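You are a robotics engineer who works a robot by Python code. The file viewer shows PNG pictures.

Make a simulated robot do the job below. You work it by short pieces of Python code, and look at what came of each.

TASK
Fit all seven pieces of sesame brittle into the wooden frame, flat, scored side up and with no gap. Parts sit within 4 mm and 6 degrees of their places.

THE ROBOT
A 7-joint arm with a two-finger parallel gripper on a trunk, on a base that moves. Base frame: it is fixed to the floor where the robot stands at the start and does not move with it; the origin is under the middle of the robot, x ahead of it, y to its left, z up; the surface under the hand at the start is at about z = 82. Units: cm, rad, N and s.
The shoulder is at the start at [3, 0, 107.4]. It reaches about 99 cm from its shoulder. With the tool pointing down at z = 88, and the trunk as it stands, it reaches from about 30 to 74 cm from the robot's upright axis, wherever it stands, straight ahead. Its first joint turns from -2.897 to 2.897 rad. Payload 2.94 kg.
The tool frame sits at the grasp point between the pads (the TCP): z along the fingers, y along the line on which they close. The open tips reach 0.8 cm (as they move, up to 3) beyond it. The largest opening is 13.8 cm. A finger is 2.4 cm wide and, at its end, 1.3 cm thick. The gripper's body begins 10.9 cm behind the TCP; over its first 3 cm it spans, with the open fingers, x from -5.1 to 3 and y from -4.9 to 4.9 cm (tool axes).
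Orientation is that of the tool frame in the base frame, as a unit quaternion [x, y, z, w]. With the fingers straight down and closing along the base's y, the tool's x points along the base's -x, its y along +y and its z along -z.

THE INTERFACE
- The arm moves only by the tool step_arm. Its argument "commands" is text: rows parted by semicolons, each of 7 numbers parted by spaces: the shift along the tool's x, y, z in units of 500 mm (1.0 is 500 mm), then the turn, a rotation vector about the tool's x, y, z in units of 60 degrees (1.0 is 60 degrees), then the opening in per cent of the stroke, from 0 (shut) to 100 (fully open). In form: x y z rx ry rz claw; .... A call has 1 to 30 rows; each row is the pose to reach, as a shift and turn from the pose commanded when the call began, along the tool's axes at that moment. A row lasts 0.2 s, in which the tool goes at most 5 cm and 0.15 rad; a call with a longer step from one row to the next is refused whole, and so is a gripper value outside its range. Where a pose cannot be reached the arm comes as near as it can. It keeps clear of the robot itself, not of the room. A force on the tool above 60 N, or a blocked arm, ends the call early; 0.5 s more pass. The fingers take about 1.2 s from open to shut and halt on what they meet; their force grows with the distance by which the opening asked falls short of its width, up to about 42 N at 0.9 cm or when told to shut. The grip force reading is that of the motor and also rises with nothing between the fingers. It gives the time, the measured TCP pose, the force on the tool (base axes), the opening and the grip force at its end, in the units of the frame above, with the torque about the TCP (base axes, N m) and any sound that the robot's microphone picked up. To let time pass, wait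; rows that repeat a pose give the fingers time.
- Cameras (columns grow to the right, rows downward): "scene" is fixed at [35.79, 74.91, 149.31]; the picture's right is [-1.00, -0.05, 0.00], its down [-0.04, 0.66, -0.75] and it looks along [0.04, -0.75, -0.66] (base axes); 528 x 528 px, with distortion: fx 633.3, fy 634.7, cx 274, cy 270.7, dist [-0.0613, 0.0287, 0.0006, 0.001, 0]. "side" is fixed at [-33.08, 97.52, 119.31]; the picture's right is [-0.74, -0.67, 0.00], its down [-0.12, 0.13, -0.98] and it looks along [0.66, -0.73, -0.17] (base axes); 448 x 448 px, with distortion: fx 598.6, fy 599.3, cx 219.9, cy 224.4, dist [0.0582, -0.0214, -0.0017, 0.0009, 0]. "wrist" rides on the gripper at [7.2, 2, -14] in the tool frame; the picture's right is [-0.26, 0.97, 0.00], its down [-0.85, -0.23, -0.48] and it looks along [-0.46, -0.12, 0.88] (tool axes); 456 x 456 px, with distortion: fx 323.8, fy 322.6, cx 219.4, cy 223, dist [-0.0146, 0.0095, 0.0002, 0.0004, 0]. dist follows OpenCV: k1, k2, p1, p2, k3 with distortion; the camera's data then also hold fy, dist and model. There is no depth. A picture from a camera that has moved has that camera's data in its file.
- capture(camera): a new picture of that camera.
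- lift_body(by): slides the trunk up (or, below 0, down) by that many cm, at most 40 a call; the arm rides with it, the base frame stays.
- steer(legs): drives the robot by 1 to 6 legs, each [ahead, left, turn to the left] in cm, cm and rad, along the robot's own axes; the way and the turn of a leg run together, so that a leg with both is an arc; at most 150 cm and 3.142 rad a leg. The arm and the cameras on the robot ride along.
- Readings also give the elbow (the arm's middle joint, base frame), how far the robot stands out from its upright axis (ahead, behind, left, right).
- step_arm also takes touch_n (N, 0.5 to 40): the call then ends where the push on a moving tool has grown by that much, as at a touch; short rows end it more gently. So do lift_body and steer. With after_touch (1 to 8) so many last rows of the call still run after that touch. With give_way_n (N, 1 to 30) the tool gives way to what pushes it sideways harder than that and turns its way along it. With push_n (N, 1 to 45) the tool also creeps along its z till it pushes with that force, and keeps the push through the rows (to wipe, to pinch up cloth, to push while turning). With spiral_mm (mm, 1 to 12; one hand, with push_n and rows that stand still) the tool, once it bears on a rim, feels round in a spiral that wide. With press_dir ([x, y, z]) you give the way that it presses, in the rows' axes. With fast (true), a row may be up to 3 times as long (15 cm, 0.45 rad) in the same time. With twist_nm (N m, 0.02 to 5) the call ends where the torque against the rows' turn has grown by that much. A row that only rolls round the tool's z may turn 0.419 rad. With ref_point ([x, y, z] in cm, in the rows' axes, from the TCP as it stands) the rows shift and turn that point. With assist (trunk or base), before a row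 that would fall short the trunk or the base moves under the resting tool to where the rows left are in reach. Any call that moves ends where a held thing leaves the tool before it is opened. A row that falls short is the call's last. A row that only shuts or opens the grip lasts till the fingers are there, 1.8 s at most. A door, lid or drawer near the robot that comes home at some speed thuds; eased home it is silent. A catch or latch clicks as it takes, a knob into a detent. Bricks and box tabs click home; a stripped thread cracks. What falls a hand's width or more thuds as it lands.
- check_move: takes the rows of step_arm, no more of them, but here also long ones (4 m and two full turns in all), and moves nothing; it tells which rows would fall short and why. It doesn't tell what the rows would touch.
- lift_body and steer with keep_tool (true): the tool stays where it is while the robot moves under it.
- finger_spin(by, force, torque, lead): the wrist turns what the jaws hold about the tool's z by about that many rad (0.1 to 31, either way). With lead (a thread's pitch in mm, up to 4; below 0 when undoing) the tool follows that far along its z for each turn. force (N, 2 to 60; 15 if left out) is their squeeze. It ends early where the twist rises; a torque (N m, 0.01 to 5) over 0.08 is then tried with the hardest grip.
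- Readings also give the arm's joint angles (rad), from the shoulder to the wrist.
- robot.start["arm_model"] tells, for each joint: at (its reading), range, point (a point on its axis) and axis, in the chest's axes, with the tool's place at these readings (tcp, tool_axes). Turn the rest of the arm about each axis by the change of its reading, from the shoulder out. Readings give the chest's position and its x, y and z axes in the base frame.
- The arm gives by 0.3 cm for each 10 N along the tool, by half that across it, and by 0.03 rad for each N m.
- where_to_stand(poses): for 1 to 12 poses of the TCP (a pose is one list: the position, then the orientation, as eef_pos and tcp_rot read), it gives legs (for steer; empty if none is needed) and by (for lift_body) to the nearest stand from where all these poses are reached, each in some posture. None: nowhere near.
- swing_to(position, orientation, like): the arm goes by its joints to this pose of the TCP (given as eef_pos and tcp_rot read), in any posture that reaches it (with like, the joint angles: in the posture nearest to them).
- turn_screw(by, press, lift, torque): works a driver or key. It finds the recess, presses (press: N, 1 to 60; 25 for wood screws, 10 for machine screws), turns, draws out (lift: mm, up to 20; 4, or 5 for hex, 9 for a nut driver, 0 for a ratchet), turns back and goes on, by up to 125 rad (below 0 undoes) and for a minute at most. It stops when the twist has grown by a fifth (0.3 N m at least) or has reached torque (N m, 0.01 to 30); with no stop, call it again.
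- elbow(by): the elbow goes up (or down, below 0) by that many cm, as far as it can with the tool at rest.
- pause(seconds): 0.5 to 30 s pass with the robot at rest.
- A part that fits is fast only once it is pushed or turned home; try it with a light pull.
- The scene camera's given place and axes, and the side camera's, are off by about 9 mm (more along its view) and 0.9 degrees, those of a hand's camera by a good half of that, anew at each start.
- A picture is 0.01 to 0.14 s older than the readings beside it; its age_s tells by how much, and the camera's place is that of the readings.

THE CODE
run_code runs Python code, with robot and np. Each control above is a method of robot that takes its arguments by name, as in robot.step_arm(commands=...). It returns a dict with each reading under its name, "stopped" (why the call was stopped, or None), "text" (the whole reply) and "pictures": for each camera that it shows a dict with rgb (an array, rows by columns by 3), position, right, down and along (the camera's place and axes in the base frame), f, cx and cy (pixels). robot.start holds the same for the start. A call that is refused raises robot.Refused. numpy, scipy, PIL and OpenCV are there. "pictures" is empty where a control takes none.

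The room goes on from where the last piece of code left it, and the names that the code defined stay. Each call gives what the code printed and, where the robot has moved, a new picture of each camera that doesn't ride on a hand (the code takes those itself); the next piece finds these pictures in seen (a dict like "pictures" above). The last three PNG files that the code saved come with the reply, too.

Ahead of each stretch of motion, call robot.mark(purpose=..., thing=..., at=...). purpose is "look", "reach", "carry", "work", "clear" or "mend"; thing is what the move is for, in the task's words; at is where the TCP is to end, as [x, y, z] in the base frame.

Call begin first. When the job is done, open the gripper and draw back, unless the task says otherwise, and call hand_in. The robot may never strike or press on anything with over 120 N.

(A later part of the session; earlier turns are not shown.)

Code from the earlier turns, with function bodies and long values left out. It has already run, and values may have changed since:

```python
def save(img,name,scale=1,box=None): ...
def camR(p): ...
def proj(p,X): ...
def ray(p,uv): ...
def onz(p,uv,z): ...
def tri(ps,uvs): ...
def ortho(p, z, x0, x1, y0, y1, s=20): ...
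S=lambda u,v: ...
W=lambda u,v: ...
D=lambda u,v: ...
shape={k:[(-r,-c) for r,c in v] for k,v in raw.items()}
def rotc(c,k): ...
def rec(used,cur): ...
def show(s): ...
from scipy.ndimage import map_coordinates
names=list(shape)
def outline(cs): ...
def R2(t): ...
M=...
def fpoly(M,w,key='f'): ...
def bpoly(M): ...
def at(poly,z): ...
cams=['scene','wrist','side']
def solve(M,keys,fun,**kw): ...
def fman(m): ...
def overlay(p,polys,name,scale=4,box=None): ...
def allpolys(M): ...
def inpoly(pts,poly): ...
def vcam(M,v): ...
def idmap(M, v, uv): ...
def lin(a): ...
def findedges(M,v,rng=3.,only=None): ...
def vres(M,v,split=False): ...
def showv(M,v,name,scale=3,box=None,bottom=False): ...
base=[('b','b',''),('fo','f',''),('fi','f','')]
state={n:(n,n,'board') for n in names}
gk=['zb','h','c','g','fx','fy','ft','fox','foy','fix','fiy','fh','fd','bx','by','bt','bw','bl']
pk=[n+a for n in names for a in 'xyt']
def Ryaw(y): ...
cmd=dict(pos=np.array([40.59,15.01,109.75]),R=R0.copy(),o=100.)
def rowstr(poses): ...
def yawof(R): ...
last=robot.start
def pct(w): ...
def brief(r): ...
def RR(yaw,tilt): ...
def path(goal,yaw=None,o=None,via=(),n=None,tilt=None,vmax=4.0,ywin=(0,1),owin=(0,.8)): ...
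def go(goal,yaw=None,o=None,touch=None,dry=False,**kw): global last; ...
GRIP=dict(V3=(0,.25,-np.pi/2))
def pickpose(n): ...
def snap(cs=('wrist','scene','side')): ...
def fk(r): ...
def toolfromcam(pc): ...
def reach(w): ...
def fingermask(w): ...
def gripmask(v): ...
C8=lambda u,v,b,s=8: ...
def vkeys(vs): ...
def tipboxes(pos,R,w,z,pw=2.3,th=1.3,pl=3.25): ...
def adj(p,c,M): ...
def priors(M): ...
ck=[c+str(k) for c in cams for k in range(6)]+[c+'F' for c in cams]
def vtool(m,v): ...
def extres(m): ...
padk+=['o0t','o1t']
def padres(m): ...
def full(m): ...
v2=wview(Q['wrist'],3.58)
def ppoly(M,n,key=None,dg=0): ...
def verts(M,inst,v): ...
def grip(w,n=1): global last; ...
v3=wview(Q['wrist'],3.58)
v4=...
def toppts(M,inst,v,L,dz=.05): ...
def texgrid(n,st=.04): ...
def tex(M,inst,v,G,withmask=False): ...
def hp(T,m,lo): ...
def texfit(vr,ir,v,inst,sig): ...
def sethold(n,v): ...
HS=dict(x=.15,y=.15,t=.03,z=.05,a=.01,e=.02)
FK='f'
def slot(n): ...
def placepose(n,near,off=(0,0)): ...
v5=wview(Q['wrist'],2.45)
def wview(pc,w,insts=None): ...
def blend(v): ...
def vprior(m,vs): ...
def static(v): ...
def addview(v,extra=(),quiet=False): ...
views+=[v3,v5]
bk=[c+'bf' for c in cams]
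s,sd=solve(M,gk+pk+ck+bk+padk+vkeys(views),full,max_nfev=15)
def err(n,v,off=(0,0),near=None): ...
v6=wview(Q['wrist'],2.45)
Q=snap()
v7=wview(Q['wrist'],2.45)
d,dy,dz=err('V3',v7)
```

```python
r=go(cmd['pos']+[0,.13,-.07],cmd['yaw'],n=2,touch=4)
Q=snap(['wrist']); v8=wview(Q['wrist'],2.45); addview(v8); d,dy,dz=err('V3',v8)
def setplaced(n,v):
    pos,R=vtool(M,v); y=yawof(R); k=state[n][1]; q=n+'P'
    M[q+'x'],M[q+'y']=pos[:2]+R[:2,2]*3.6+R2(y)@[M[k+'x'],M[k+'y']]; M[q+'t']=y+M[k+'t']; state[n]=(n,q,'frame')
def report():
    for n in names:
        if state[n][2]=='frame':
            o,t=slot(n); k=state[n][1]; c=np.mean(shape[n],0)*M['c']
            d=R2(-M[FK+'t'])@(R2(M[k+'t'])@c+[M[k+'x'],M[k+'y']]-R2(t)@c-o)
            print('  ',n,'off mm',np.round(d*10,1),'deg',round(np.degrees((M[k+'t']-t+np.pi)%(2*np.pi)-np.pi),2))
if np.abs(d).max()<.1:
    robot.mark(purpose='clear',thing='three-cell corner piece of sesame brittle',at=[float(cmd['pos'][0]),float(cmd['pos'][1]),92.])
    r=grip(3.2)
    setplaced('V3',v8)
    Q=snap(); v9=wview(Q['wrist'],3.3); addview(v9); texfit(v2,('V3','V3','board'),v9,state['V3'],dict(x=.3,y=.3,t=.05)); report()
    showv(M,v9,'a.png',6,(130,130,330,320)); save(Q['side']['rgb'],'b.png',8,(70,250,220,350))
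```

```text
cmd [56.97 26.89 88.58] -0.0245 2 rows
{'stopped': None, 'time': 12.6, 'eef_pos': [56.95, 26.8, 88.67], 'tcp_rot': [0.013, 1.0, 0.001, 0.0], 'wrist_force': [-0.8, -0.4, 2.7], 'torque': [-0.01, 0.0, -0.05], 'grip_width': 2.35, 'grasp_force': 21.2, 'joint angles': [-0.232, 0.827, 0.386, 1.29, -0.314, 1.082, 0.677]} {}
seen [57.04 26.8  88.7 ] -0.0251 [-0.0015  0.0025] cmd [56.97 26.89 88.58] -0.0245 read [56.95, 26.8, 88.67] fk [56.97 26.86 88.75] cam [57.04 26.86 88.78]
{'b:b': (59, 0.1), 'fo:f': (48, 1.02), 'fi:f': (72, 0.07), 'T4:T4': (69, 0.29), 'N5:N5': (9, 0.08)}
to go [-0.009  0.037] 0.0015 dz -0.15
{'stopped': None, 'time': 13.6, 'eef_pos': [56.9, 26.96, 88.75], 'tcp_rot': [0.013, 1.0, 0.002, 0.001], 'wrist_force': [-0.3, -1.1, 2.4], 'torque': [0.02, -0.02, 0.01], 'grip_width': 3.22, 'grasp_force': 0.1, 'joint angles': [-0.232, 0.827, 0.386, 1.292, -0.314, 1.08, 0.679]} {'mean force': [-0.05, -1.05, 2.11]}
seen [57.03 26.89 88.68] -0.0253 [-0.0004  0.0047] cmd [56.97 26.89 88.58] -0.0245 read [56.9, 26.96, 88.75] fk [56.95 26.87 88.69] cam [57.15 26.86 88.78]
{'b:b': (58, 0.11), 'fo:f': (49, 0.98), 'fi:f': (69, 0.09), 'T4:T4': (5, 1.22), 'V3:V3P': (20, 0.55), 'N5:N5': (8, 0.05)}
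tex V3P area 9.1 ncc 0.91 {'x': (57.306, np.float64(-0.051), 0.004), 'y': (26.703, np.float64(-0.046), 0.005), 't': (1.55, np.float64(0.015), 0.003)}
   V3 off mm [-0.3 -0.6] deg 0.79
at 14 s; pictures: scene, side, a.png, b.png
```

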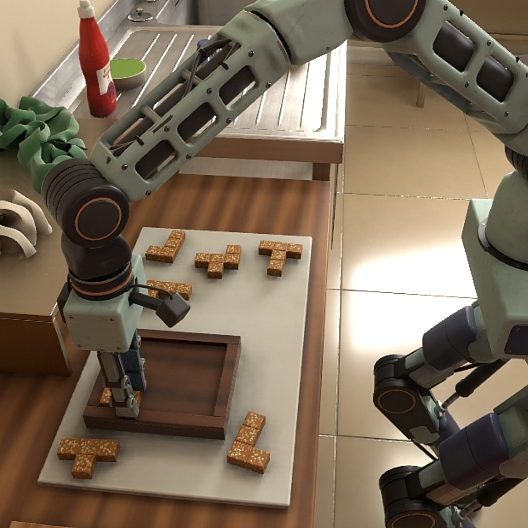

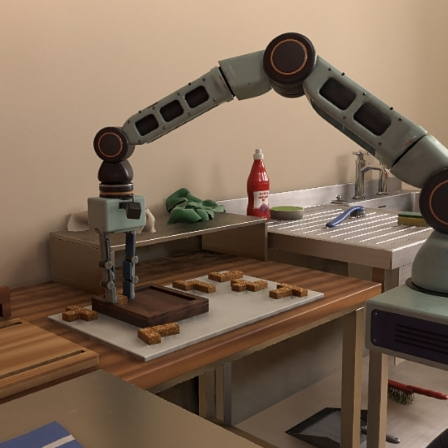

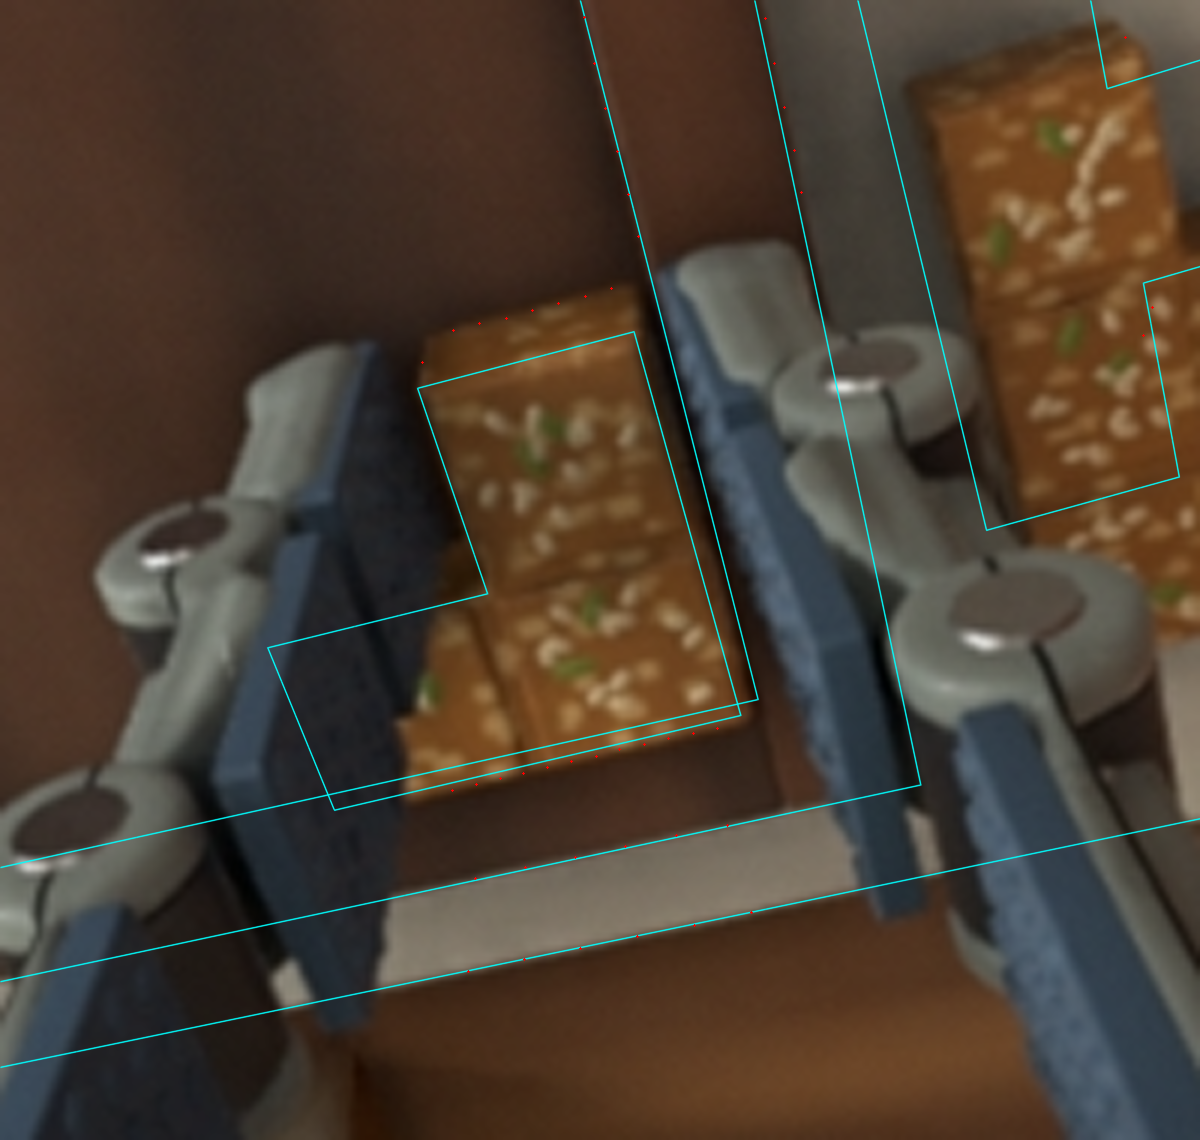

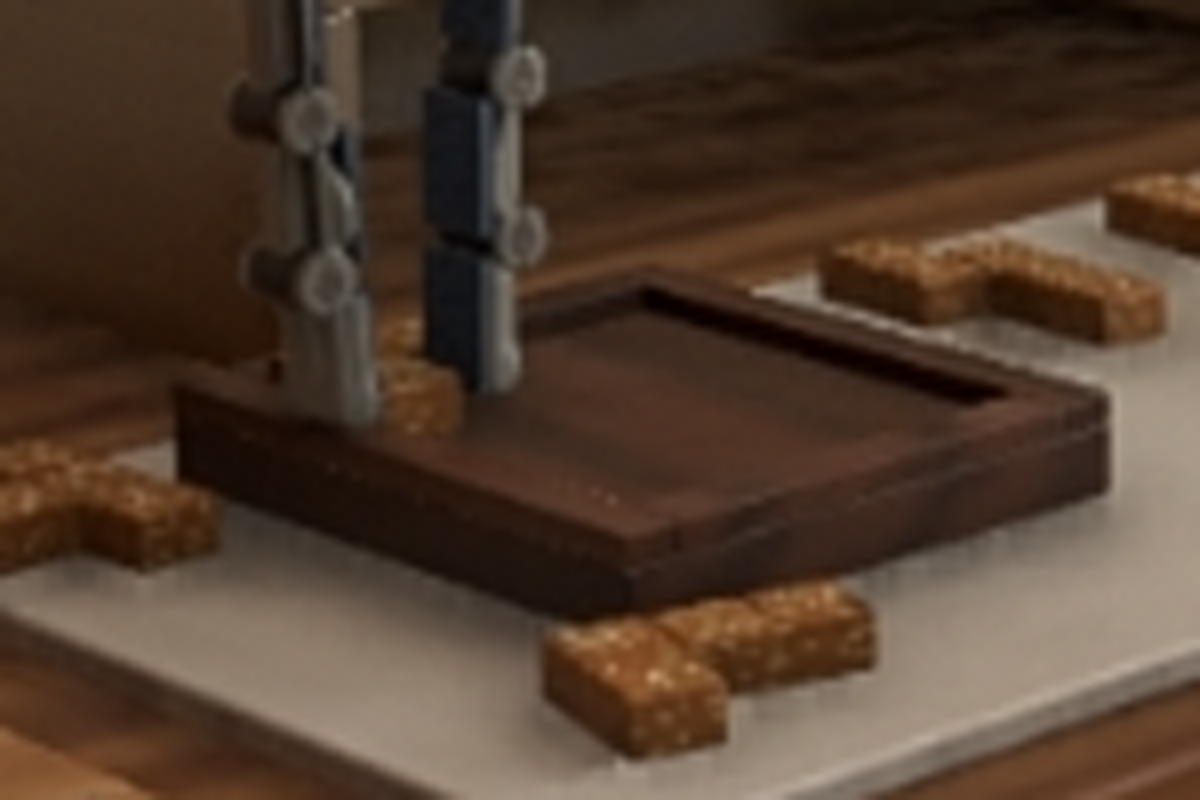

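```python
print(last['text'])
def relocate(n,key,guess,vs):
    old=state[n]; M[key+'x'],M[key+'y'],M[key+'t']=guess; state[n]=(n,key,'board')
    for v in vs: v['insts']=[state[n] if i==old else i for i in v['insts']]
    for rng in (6,4,2,1.5):
        for v in vs: findedges(M,v,rng,[key])
        solve(M,[key+a for a in 'xyt'],lambda m:np.concatenate([vres(m,v) for v in vs]))
    print(n,[round(M[key+a],3) for a in 'xyt'],[vres(M,v,True) for v in vs])
def fixedviews(Q): return [dict(cam=c,pic=Q[c],insts=base+[i for i in state.values() if i[2]!='held']) for c in('scene','side')]
fv=fixedviews(Q)
relocate('T4','T4b',(M['T4x']+4.2,M['T4y']+.8,M['T4t']),fv+[v9])
def checkall(Q):
    fv=fixedviews(Q); out={}
    for v in fv: findedges(M,v,2)
    for key in [FK]+[i[1] for i in state.values() if i[2]=='board']:
        m=dict(M); vs=[dict(v,obs=[o for o in v['obs'] if o['inst'][1]==key]) for v in fv]
        cnt=sum(len(o['T']) for v in vs for o in v['obs'])
        if cnt<6: out[key]='unseen'; continue
        s,_=solve(m,[key+a for a in 'xyt'],lambda q:np.concatenate([vres(q,v) for v in vs]))
        out[key]=([round(float(m[key+a]-M[key+a]),2) for a in 'xyt'],cnt,round(float(np.sqrt(np.mean(s.fun**2))),1))
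    print(out); return fv
fv=checkall(Q)
showv(M,fv[0],'a.png',4,(30,215,320,515)); showv(M,v9,'b.png',2.5)
```

```text
time: 13.6
eef_pos: [56.9, 26.96, 88.75]
tcp_rot: [0.013, 1.0, 0.002, 0.001]
wrist_force: [-0.3, -1.1, 2.4]
mean force: [-0.05, -1.05, 2.11]
torque: [0.02, -0.02, 0.01]
grip_width: 3.22
grasp_force: 0.1
joint angles: [-0.232, 0.827, 0.386, 1.292, -0.314, 1.08, 0.679]
elbow: [30.66, 7.9, 129.29]
joints allow a turn about the tool's z of: [2.967, -4.014]
trunk travel left (down, up): [-29.4, 15.9]
robot x, y, heading: [0.32, -0.47, -0.005]
stands out: [62.1, 28.3, 31.7, 28.3]
chest position: [0.0, 0.0, 107.38]
chest axes: [[1.0, 0.0, 0.0002], [0.0, 1.0, 0.0002], [-0.0002, -0.0002, 1.0]]
T4 [63.636, 35.387, 0.018] [{'T4:T4b': (35, 0.28)}, {'T4:T4b': (5, 0.08)}, {'T4:T4b': (7, 0.96)}]
{'f': ([0.01, 0.01, 0.0], 116, 0.6), 'T4b': ([0.01, 0.0, 0.0], 40, 0.7), 'La': ([-0.01, 0.0, -0.0], 55, 0.7), 'N5': ([-0.03, -0.03, -0.0], 29, 1.1), 'Lb': ([0.01, 0.02, -0.0], 20, 0.4), 'F5': ([0.02, -0.01, -0.0], 34, 0.7), 'T5': ([0.03, -0.03, -0.0], 35, 0.7)}
at 14 s; pictures: a.png, b.png
```

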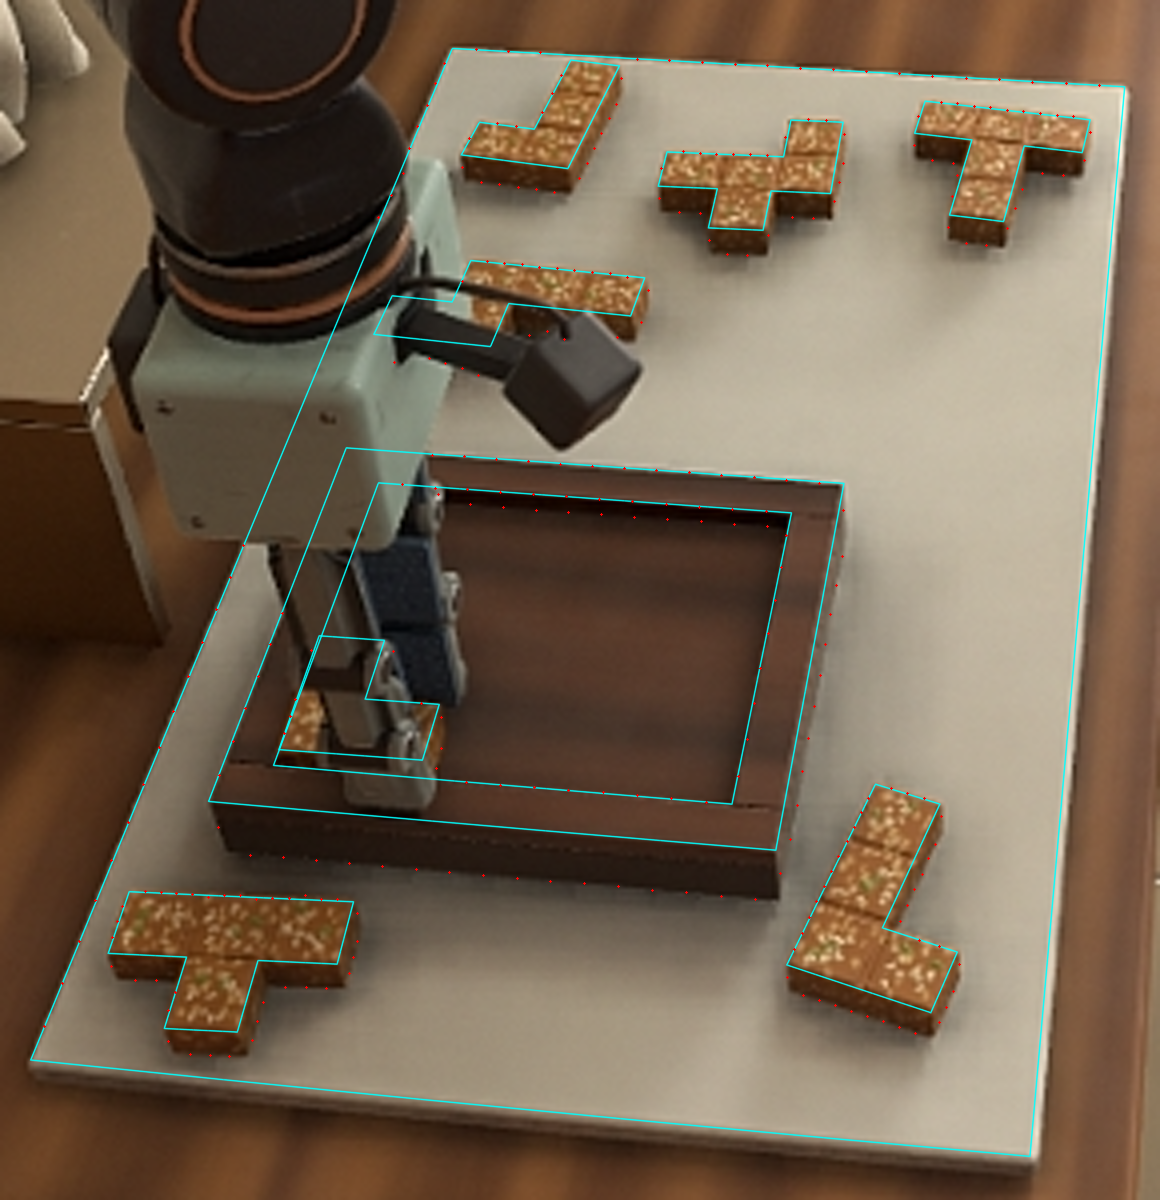

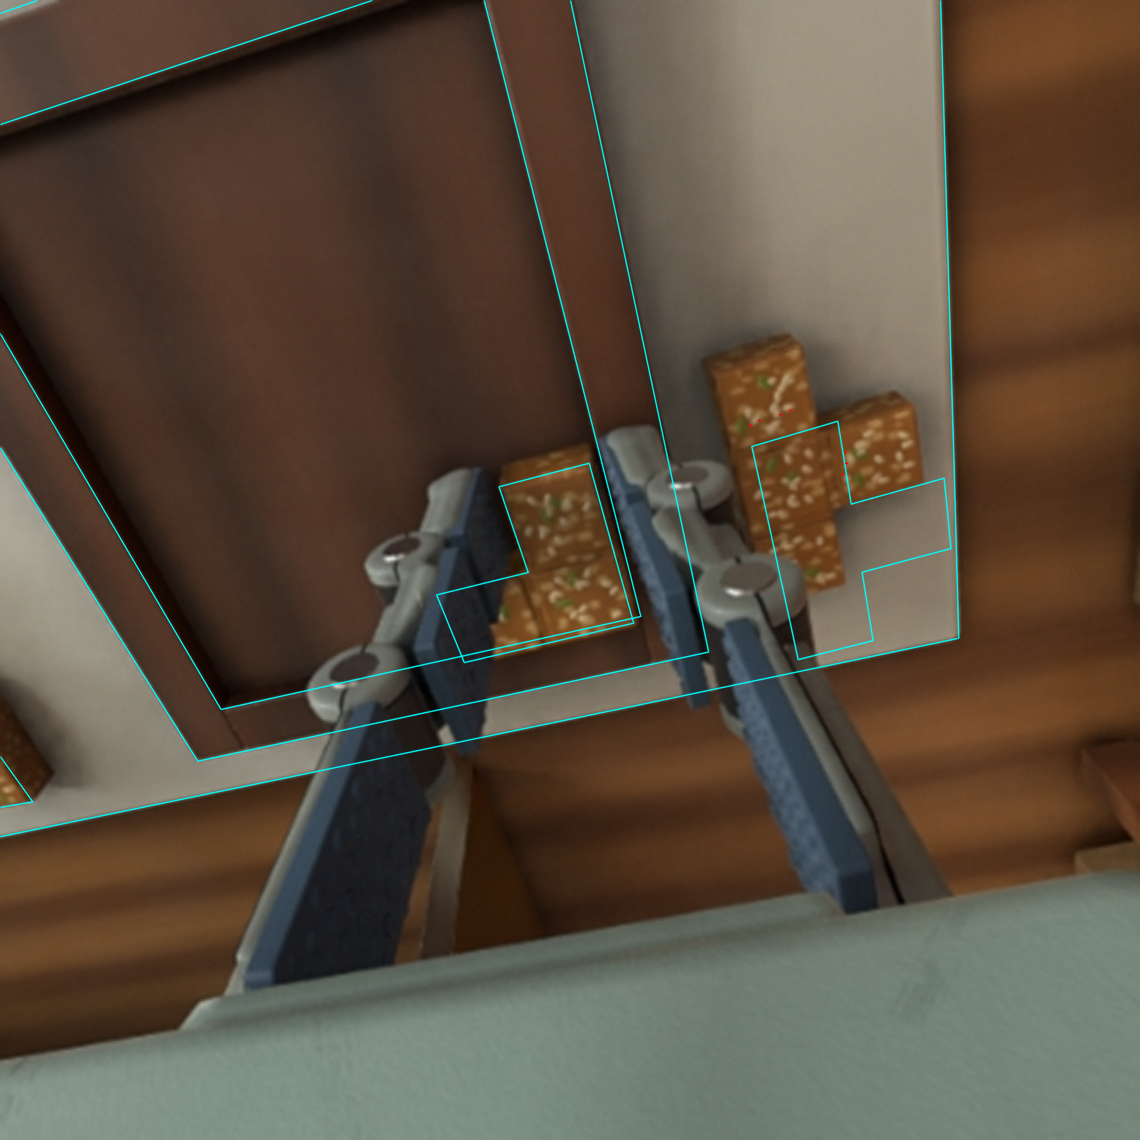

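```python
GAM=[1.]
def findedges(M,v,rng=3.,only=None):
    p=vcam(M,v); o=p['position']; img=(v['pic']['rgb'].astype(float)/100)**GAM[0]*100; H,Wd=img.shape[:2]; gm=gripmask(v)
    obs=[]; R=camR(p)
    for k,inst in enumerate(v['insts']):
        if only is not None and inst[1] not in only: continue
        X=verts(M,inst,v); n=len(X)//2
        vis=[]
        for e in range(n):
            a=X[e];b=X[(e+1)%n]; vis.append((o[:2]-a[:2])@[b[1]-a[1],a[0]-b[0]]>0)
        E=[]
        for e in range(n):
            f=(e+1)%n
            if inst[0]=='fi':
                E.append((n+e,n+f))
                if vis[e]: E.append((e,f))
                continue
            if inst[0]=='b':
                if not vis[e]: E.append((n+e,n+f))
                continue
            E.append((e,f) if vis[e] else (n+e,n+f))
            if vis[e]!=vis[f]: E.append((f,n+f) if vis[e] else (n+f,f))
        rows=[]
        for a,b in E:
            L=300 if min((X[a]-o)@R[2],(X[b]-o)@R[2])<2 else min(np.linalg.norm(proj(p,X[b])-proj(p,X[a])),500)
            if L<5.5: continue
            step=4 if inst[0] in shape else 8
            m=max(1,int((L-4)/step)); ts=(2+(np.arange(m)+.5)*(L-4)/m)/L
            rows+=[(a,b,t) for t in ts]
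        if not rows: continue
        rows=np.array(rows); A=rows[:,0].astype(int);B=rows[:,1].astype(int);T=rows[:,2]
        Q=X[A]+(X[B]-X[A])*T[:,None]; dep=(Q-o)@R[2]; uv=proj(p,Q)
        ok=(dep>2)&(uv[:,0]>8)&(uv[:,0]<Wd-9)&(uv[:,1]>8)&(uv[:,1]<H-9)
        A,B,T,Q,uv,dep=A[ok],B[ok],T[ok],Q[ok],uv[ok],dep[ok]
        if not len(A): continue
        tg=proj(p,Q+(X[B]-X[A])*1e-3)-uv; tg/=np.linalg.norm(tg,axis=1)[:,None]; nr=np.c_[-tg[:,1],tg[:,0]]
        ok=gm[np.round(uv[:,1]).astype(int),np.round(uv[:,0]).astype(int)]==0
        nm=np.array([i[0] for i in v['insts']]+['none'])
        wo,do=idmap(M,v,uv+nr*.7)
        for dt in (-2,2):
            wi,di=idmap(M,v,uv-nr*2.5+tg*dt); wo2,_=idmap(M,v,uv+nr*3+tg*dt)
            if inst[0]=='fi': ok&=np.isin(nm[wi],['fi','fo'])&np.isin(nm[wo2],['fi','fo'])
            else: ok&=(wi==k)&(wo!=k)&(wo2==wo)&(do>dep-.3)
        if inst[0]=='fi':
            Q2=Q.copy(); Q2[:,2]+=np.where(A>=n,-1,1)*M['fd']; wdt=np.abs(((proj(p,Q2)-uv)*nr).sum(1))
            ok&=~(np.array(vis)[A%n]&(wdt<3))
        ss=np.arange(-rng-3,rng+3.01,.25); keep=[];ms=[];ws=[]
        hw=1.5 if inst[0] in shape else 3.5
        for i in np.nonzero(ok)[0]:
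            pts=uv[i]+ss[:,None,None]*nr[i]+np.arange(-hw,hw+.1,1)[None,:,None]*tg[i]
            pr=np.stack([map_coordinates(img[...,c],[pts[...,1],pts[...,0]],order=1,mode='nearest').mean(1) for c in range(3)],-1)
            bg=nm[wo[i]]; gain=GAM[0]*(pr.mean()/100)**(1-1/GAM[0])
            if inst[0] in shape:
                kk=pr[-6:,0].mean()/(pr[-6:,2].mean()+1e-6)
                if bg=='b':
                    if kk>1.6**GAM[0]: continue
                    sig=pr[:,2]-.85*pr[:,0]/kk; thr=7
                elif bg in('fi','fo'): sig=-(pr[:,0]-pr[:,2]); thr=7
                else: continue
            elif inst[0]=='fo':
                if bg!='b': continue
                sig=pr[:,1]; thr=14
            elif inst[0]=='b': sig=-pr[:,2]; thr=12
            else:
                sig=pr.mean(1); thr=2.5
                if A[i]>=n: sig=-sig
            g=sig[6:]-sig[:-6]; sc=ss[3:-3]
            g=np.convolve(g,[.1,.25,.3,.25,.1],'same')
            gg=np.where(np.abs(sc)<=rng,g,-1e9); j=gg.argmax()
            if g[j]<thr*gain or g[j-1]>g[j] or g[j+1]>g[j]: continue
            w=np.clip(g[max(0,j-6):j+7]-.5*g[j],0,None); off=(w*sc[max(0,j-6):j+7]).sum()/w.sum()
            keep.append(i); ms.append(uv[i]+off*nr[i]); ws.append((.4 if A[i]<n else .9) if inst[0]=='fi' else (.8 if inst[0]=='b' else 1.))
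        if keep: obs.append(dict(inst=inst,A=A[keep],B=B[keep],T=T[keep],m=np.array(ms),n=nr[keep],w=np.array(ws)))
    v['obs']=obs
Ms={}
for gam in (1.,1.6,2.2):
    GAM[0]=gam; m=dict(M)
    for v in views: findedges(m,v,2,static(v))
    s,sd=solve(m,gk+pk+ck+bk+padk+vkeys(views),full,max_nfev=8); Ms[gam]=m
    print(gam,len(s.fun),np.sqrt(np.mean(s.fun**2)),{k:round(m[k],3) for k in gk+bk+['wristF','r1']})
    print(vres(m,views[0],True),vres(m,v3,True),vres(m,v5,True))
GAM[0]=1.
Q=snap(); checkall(Q);
```

```text
1.0 1550 0.6649825960811095 {'zb': 82.934, 'h': 1.355, 'c': 2.407, 'g': 0.103, 'fx': 53.55, 'fy': 22.103, 'ft': -0.034, 'fox': 17.76, 'foy': 15.255, 'fix': 14.557, 'fiy': 12.151, 'fh': 2.736, 'fd': 0.749, 'bx': 50.771, 'by': 12.634, 'bt': -0.036, 'bl': 49.821, 'g2': -0.002, 'scenebf': -0.189, 'wristbf': -0.234, 'sidebf': 0.019, 'wristF': -0.003, 'r1': 2.952}
{'b:b': (46, 0.09), 'fo:f': (45, 0.28), 'fi:f': (45, 0.14), 'T4:T4': (20, 0.23), 'V3:V3': (29, 0.38), 'La:La': (36, 0.14), 'N5:N5': (29, 0.15), 'Lb:Lb': (19, 0.11), 'F5:F5': (23, 0.18), 'T5:T5': (20, 0.3)} {'b:b': (12, 0.11), 'fo:f': (11, 0.52), 'fi:f': (42, 0.21), 'T4:T4': (31, 0.81), 'V3:V3': (29, 0.59), 'La:La': (26, 0.09)} {'b:b': (58, 0.07), 'fo:f': (40, 0.75), 'fi:f': (74, 0.1), 'T4:T4': (64, 0.36), 'N5:N5': (13, 0.09)}
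1.6 1485 0.6600086232345768 {'zb': 82.915, 'h': 1.405, 'c': 2.402, 'g': 0.106, 'fx': 53.556, 'fy': 22.112, 'ft': -0.035, 'fox': 17.738, 'foy': 15.248, 'fix': 14.549, 'fiy': 12.161, 'fh': 2.78, 'fd': 0.79, 'bx': 50.771, 'by': 12.667, 'bt': -0.036, 'bl': 49.777, 'g2': -0.021, 'scenebf': -0.163, 'wristbf': -0.165, 'sidebf': 0.035, 'wristF': -0.001, 'r1': 2.936}
{'b:b': (46, 0.09), 'fo:f': (44, 0.29), 'fi:f': (45, 0.16), 'T4:T4': (18, 0.25), 'V3:V3': (28, 0.22), 'La:La': (36, 0.16), 'N5:N5': (29, 0.19), 'Lb:Lb': (19, 0.16), 'F5:F5': (23, 0.25), 'T5:T5': (20, 0.26)} {'b:b': (12, 0.08), 'fo:f': (10, 0.6), 'fi:f': (42, 0.27), 'T4:T4': (18, 0.19), 'V3:V3': (24, 0.18), 'La:La': (26, 0.11)} {'b:b': (58, 0.09), 'fo:f': (39, 0.73), 'fi:f': (74, 0.13), 'T4:T4': (62, 0.93), 'N5:N5': (7, 0.24)}
2.2 1388 0.7308662664107544 {'zb': 82.874, 'h': 1.499, 'c': 2.405, 'g': 0.134, 'fx': 53.558, 'fy': 22.12, 'ft': -0.034, 'fox': 17.715, 'foy': 15.25, 'fix': 14.534, 'fiy': 12.167, 'fh': 2.828, 'fd': 0.818, 'bx': 50.769, 'by': 12.678, 'bt': -0.036, 'bl': 49.768, 'g2': -0.055, 'scenebf': -0.142, 'wristbf': -0.145, 'sidebf': -0.004, 'wristF': -0.001, 'r1': 2.925}
{'b:b': (46, 0.09), 'fo:f': (42, 0.3), 'fi:f': (45, 0.18), 'T4:T4': (16, 0.48), 'V3:V3': (26, 0.36), 'La:La': (36, 0.28), 'N5:N5': (26, 0.24), 'Lb:Lb': (18, 0.27), 'F5:F5': (20, 0.4), 'T5:T5': (18, 0.45)} {'b:b': (12, 0.05), 'fo:f': (9, 0.6), 'fi:f': (42, 0.31), 'T4:T4': (13, 0.19), 'V3:V3': (21, 0.25), 'La:La': (23, 0.21)} {'b:b': (58, 0.11), 'fo:f': (38, 0.7), 'fi:f': (73, 0.16), 'T4:T4': (49, 0.56), 'N5:N5': (3, 0.66)}
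{'f': ([0.0, 0.01, 0.0], 105, 0.6), 'T4b': ([0.01, 0.0, 0.0], 36, 0.6), 'La': ([-0.01, -0.0, -0.0], 49, 0.6), 'N5': ([-0.02, -0.09, -0.01], 25, 1.1), 'Lb': ([0.0, 0.02, -0.0], 19, 0.4), 'F5': ([0.01, -0.01, -0.0], 29, 0.6), 'T5': ([0.03, -0.04, -0.0], 29, 0.6)}
at 14 s; pictures: none, as the robot has not moved
```

```python
GAM[0]=1.3
for v in views: findedges(M,v,2,static(v))
s,sd=solve(M,gk+pk+ck+bk+padk+vkeys(views),full,max_nfev=10)
print({k:round(M[k],3) for k in gk})
REF={'V3':(v2,('V3','V3','board'))}
v9['insts']=[i for i in v9['insts'] if i[0]!='T4']
addview(v9,['V3P'+a for a in 'xyt']); texfit(*REF['V3'],v9,state['V3'],dict(x=.3,y=.3,t=.05)); report()
c=M['c']
GRIP['Lb']=(-c,-c-.25,np.pi/2)
def pickpose(n,key=None):
    k=key or state[n][1]; gx,gy,a=GRIP[n]; return R2(M[k+'t'])@[gx,gy]+[M[k+'x'],M[k+'y']],M[k+'t']+a
LABEL=dict(Lb='first L piece of sesame brittle',T4='small T piece of sesame brittle',F5='F-shaped piece of sesame brittle',N5='zigzag piece of sesame brittle',T5='large T piece of sesame brittle',La='second L piece of sesame brittle')
ZG=86.68
def approach(n,w=3.5,zh=88.3,zt=93,ywin=(.12,.9)):
    global Q,vh
    xy,yw=pickpose(n); p0=cmd['pos'].copy()
    robot.mark(purpose='reach',thing=LABEL[n],at=[float(xy[0]),float(xy[1]),ZG])
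    r=go([*xy,zh],yw,pct(w),via=[[*p0[:2],p0[2]+2.5],[*p0[:2],zt+.5],[*xy,zt],[*xy,zh+2]],ywin=ywin,owin=(.3,.8),n=11)
    Q=snap(); k=n+'G'
    for a in 'xyt': M[k+a]=M[state[n][1]+a]
    old=[M[k+a] for a in 'xyt']; state[n]=(n,k,'board')
    vh=wview(Q['wrist'],w+.1); addview(vh); addview(vh,[k+a for a in 'xyt']); print('piece moved by',np.round(np.array([M[k+a] for a in 'xyt'])-old,3))
    showv(M,vh,'a.png',2.5)
xy,yw=pickpose('Lb'); p0=cmd['pos'].copy()
ps=go([*xy,88.3],yw,pct(3.5),via=[[*p0[:2],p0[2]+2.5],[*p0[:2],93.5],[*xy,93],[*xy,90.3]],ywin=(.12,.9),n=11,dry=True)
print(np.round([p[0] for p in ps],1))
approach('Lb')
```

```text
{'zb': 82.926, 'h': 1.376, 'c': 2.406, 'g': 0.103, 'fx': 53.553, 'fy': 22.105, 'ft': -0.034, 'fox': 17.751, 'foy': 15.252, 'fix': 14.554, 'fiy': 12.159, 'fh': 2.758, 'fd': 0.771, 'bx': 50.769, 'by': 12.651, 'bt': -0.036, 'bl': 49.79, 'g2': -0.005}
seen [57.01 26.9  88.71] -0.026 [-0.0008  0.0043] cmd [56.97 26.89 88.58] -0.0245 read [56.9, 26.96, 88.75] fk [56.95 26.87 88.69] cam [57.15 26.86 88.78]
{'b:b': (58, 0.08), 'fo:f': (48, 0.8), 'fi:f': (75, 0.33), 'V3:V3P': (34, 0.73), 'N5:N5': (8, 0.1)}
tex V3P area 9.2 ncc 0.91 {'x': (57.305, -0.024, 0.004), 'y': (26.73, 0.105, 0.005), 't': (1.551, -0.009, 0.002)}
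   V3 off mm [-0.1 -0.4] deg 0.87
15 every row is in reach
[[57.  26.9 89.1]
 [57.  26.9 90.6]
 [57.  26.3 92.7]
 [57.1 23.  93.1]
 [57.2 19.3 93.3]
 [57.4 15.6 93.3]
 [57.5 11.9 93.3]
 [57.6  8.2 93.2]
 [57.8  4.5 93.1]
 [57.9  0.8 93. ]
 [58.  -2.9 92.7]
 [58.2 -6.2 92.2]
 [58.2 -7.1 90.3]
 [58.2 -7.1 88.8]
 [58.2 -7.1 88.3]]
cmd [58.19 -7.09 88.3 ] 1.4351 15 rows
{'stopped': None, 'time': 17.4, 'eef_pos': [57.98, -6.93, 88.22], 'tcp_rot': [-0.658, 0.753, 0.002, 0.0], 'wrist_force': [0.2, 0.3, 0.9], 'torque': [-0.01, -0.01, 0.04], 'grip_width': 3.51, 'grasp_force': 0.0, 'joint angles': [0.574, 0.785, 0.677, 1.52, -0.539, 1.031, -1.192]} {}
seen [58.28 -7.09 88.3 ] 1.4337 [-0.0026  0.001 ] cmd [58.19 -7.09 88.3 ] 1.4351 read [57.98, -6.93, 88.22] fk [58.11 -7.06 88.3 ] cam [58.23 -6.89 88.4 ]
{'b:b': (12, 0.36), 'N5:N5': (25, 0.23), 'Lb:LbG': (60, 0.28), 'F5:F5': (71, 0.27)}
seen [58.24 -7.06 88.28] 1.4334 [-0.0003  0.001 ] cmd [58.19 -7.09 88.3 ] 1.4351 read [57.98, -6.93, 88.22] fk [58.11 -7.06 88.3 ] cam [58.23 -6.89 88.4 ]
{'b:b': (12, 0.13), 'N5:N5': (25, 0.14), 'Lb:LbG': (60, 0.16), 'F5:F5': (71, 0.26)}
piece moved by [-0.054  0.035  0.003]
at 17 s; pictures: scene, side, a.png
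```

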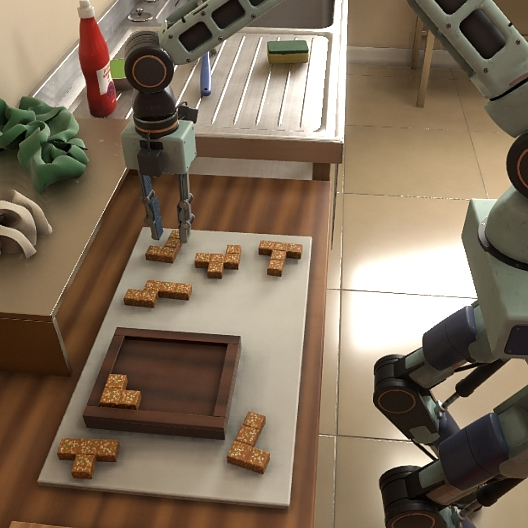

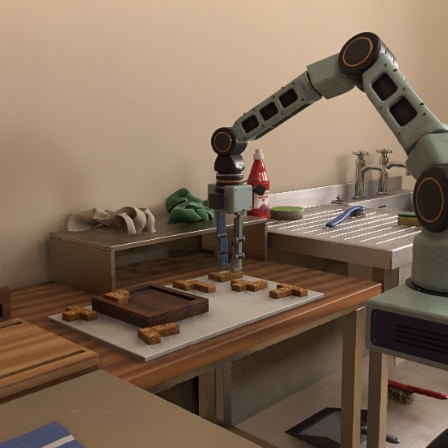

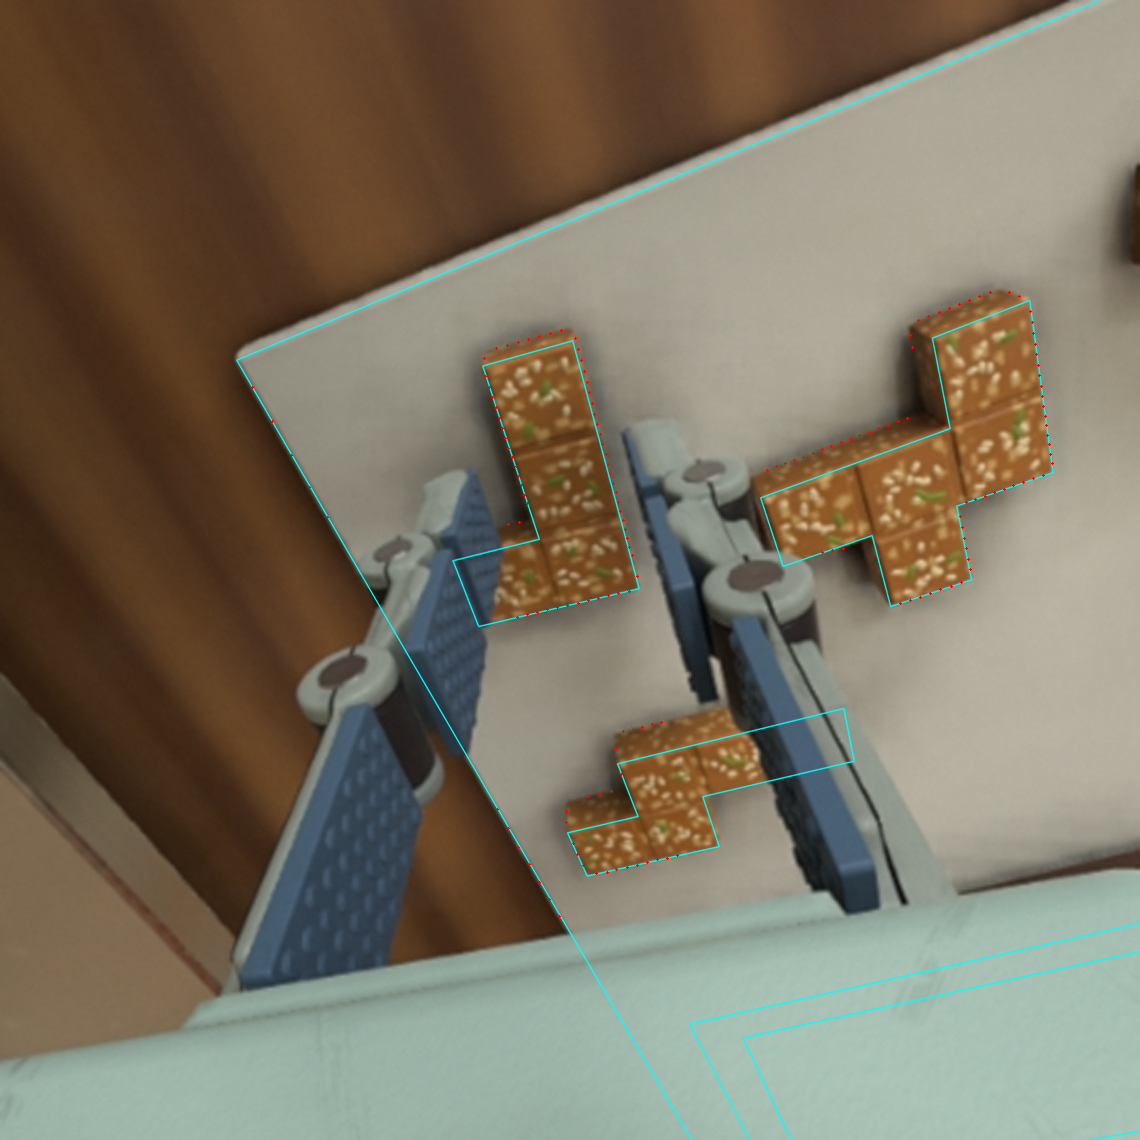

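```python
def placedfixed(Q,ns):
    fv=fixedviews(Q); m=dict(M); keys=[state[n][1] for n in ns]
    for rng in (2,1.5):
        for v in fv: findedges(m,v,rng,keys)
        solve(m,[k+a for k in keys for a in 'xyt'],lambda q:np.r_[np.concatenate([vres(q,v) for v in fv]),[(q[k+a]-M[k+a])/(.3 if a!='t' else .1) for k in keys for a in 'xyt']])
    print('fixed cams:',{k:[round(m[k+a]-M[k+a],3) for a in 'xyt'] for k in keys},[vres(m,v,True) for v in fv]); return fv
placedfixed(Q,['V3'])
def pick(n,wc=1.7,zg=None):
    global Q,vg
    REF[n]=(vh,state[n]); xy,yw=pickpose(n); xy=xy+R2(yw)@[0,.04]
    r=go([*xy,zg or ZG],yw,n=4,touch=6)
    if r['stopped']: return
    r=grip(wc)
    Q=snap(); old=state[n]
    vg=wview(Q['wrist'],r['grip_width']+.1,[i for i in base+list(state.values()) if i[0]!=n]); addview(vg)
    sethold(n,vg); vg['insts']=vg['insts']+[state[n]]; texfit(*REF[n],vg,state[n],dict(x=.3,y=.3,t=.05,z=.02,a=.004,e=.01))
    showv(M,vg,'a.png',4,(100,90,400,330)); return r
pick('Lb');
```

```text
fixed cams: {'V3P': [-0.008, 0.004, -0.001]} [{'V3:V3P': (15, 0.11)}, {'V3:V3P': (2, 0.35)}]
cmd [58.1  -7.06 86.68] 1.4377 4 rows
{'stopped': None, 'time': 18.6, 'eef_pos': [57.99, -7.06, 86.64], 'tcp_rot': [-0.658, 0.753, 0.002, 0.0], 'wrist_force': [-0.4, 0.5, 0.8], 'torque': [-0.01, 0.0, 0.02], 'grip_width': 3.51, 'grasp_force': 0.1, 'joint angles': [0.567, 0.806, 0.663, 1.531, -0.552, 1.0, -1.185]} {}
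{'stopped': None, 'time': 19.6, 'eef_pos': [57.98, -7.06, 86.64], 'tcp_rot': [-0.658, 0.753, 0.002, 0.0], 'wrist_force': [-0.5, 0.0, 0.2], 'torque': [0.0, -0.03, -0.02], 'grip_width': 2.33, 'grasp_force': 24.7, 'joint angles': [0.567, 0.806, 0.663, 1.531, -0.552, 1.0, -1.183]} {'mean force': [-0.16, 0.01, 0.15]}
seen [58.23 -7.13 86.69] 1.4328 [-0.0019  0.0012] cmd [58.1  -7.06 86.68] 1.4377 read [57.98, -7.06, 86.64] fk [58.07 -7.07 86.71] cam [58.14 -6.87 86.83]
{'b:b': (11, 0.15), 'N5:N5': (31, 0.23), 'F5:F5': (87, 0.48)}
tex LbH area 11.4 ncc 0.97 {'x': (2.723, np.float64(0.004), 0.01), 'y': (-2.376, np.float64(-0.079), 0.006), 't': (-1.564, np.float64(0.002), 0.002), 'z': (-3.767, np.float64(-0.005), 0.019), 'a': (0.0, 0.0, 0.004), 'e': (-0.003, -0.003, 0.004)}
at 20 s; pictures: scene, side, a.png
```

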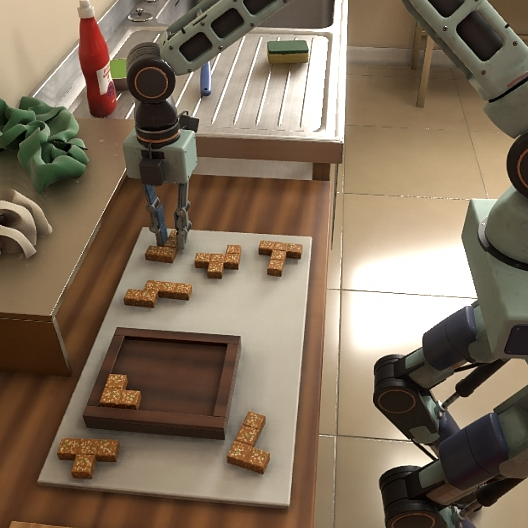

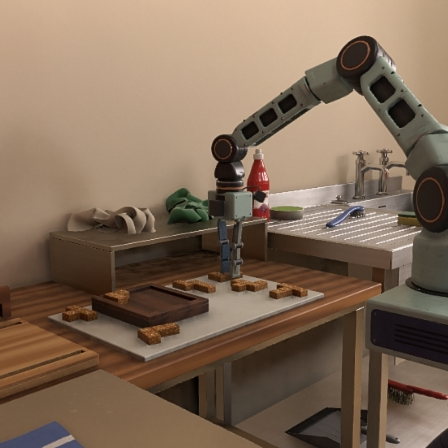

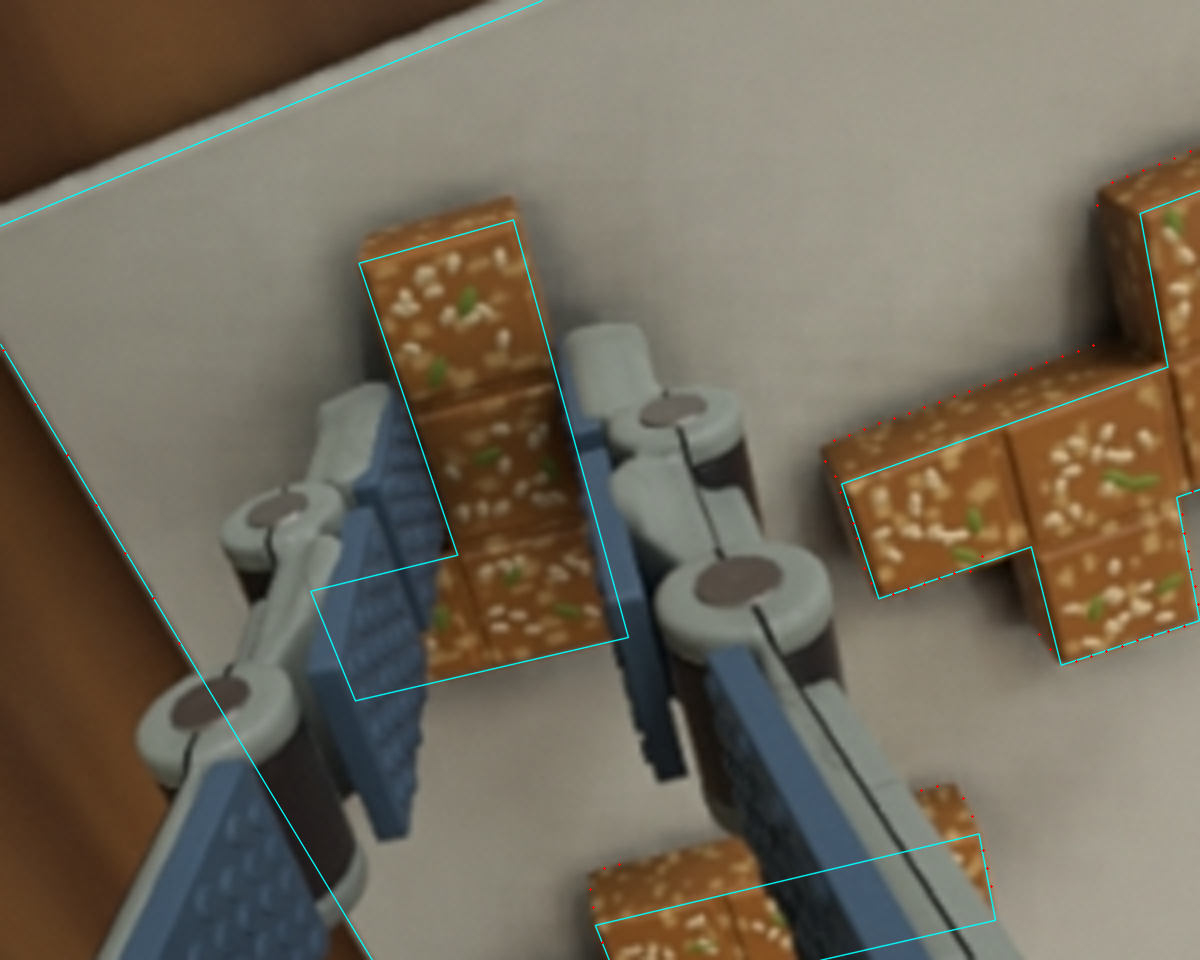

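```python
HS=dict(x=.15,y=.15,t=.03,z=.02,a=.003,e=.03)
def segdist(A,B):
    a=B; b=np.roll(B,-1,0); d=b-a
    t=np.clip(((A[:,None]-a)*d).sum(-1)/(d*d).sum(-1),0,1)
    return np.linalg.norm(A[:,None]-a-t[...,None]*d,axis=-1).min(1)
def gaps(q):
    out={}
    F=fpoly(M,'i',FK); out['wall']=(segdist(q,F)*np.where(inpoly(q,F),1,-1)).min()
    for n,i in state.items():
        if i[2]=='frame':
            B=ppoly(M,n,i[1])
            if B.shape==q.shape and np.allclose(B,q): continue
            g=min((segdist(q,B)*np.where(inpoly(q,B),-1,1)).min(),(segdist(B,q)*np.where(inpoly(B,q),-1,1)).min())
            if g<1: out[n]=g
    return {k:round(float(g)*10,1) for k,g in out.items()}
def look(n,off=(0,0),pic='a.png'):
    global Q,vp,d,dy,dz
    Q=snap(); vp=wview(Q['wrist'],last['grip_width']+.1); addview(vp); texfit(*REF[n],vp,state[n],HS)
    d,dy,dz=err(n,vp,off); X=verts(M,state[n],vp); X=X[:len(X)//2]
    print('gaps mm',gaps(X[:,:2]),'bottom over floor',np.round(np.array([X[:,2].min(),X[:,2].max()])-(M['zb']+M['fh']-M['fd']),2))
    showv(M,vp,pic,2.5)
def carry(n,near,off=(0,0),zt=94,ywin=(.12,.88),hover=1.85):
    xy,yw,zs=placepose(n,near,off); p0=cmd['pos'].copy()
    robot.mark(purpose='carry',thing=LABEL[n],at=[float(xy[0]),float(xy[1]),float(zs)])
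    r=go([xy[0]-.06,xy[1],zs+hover],yw,via=[[*p0[:2],p0[2]+3.5],[*p0[:2],zt],[*xy,zt],[*xy,zs+hover+1.5]],ywin=ywin,n=12,vmax=3.5)
    look(n,off)
carry('Lb',0,(0,-.05))
```

```text
cmd [56.8  21.93 90.53] -0.0414 16 rows
{'stopped': None, 'time': 23.2, 'eef_pos': [56.84, 21.94, 90.49], 'tcp_rot': [0.02, 1.0, 0.003, 0.001], 'wrist_force': [-0.5, -1.0, -0.8], 'torque': [0.02, 0.02, -0.01], 'grip_width': 2.33, 'grasp_force': 24.0, 'joint angles': [-0.124, 0.749, 0.41, 1.393, -0.312, 1.061, 0.628]} {}
seen [56.86 21.87 90.42] -0.0383 [0.0005 0.004 ] cmd [56.8  21.93 90.53] -0.0414 read [56.84, 21.94, 90.49] fk [56.82 21.8  90.36] cam [56.85 21.84 90.37]
{'b:b': (47, 0.14), 'fo:f': (68, 0.79), 'fi:f': (52, 0.15), 'T4:T4b': (58, 0.44), 'V3:V3P': (16, 0.4), 'N5:N5': (48, 0.14)}
tex LbH area 11.4 ncc 0.90 {'x': (2.727, 0.004, 0.01), 'y': (-2.4, -0.025, 0.006), 't': (-1.565, -0.001, 0.002), 'z': (-3.76, 0.007, 0.019), 'a': (0.0, 0.0, 0.003), 'e': (-0.0, 0.003, 0.004)}
to go [-0.008  0.07 ] -0.0016 dz -1.74
gaps mm {'wall': 1.4, 'V3': 2.8} bottom over floor [1.73 1.75]
at 23 s; pictures: scene, side, a.png
```

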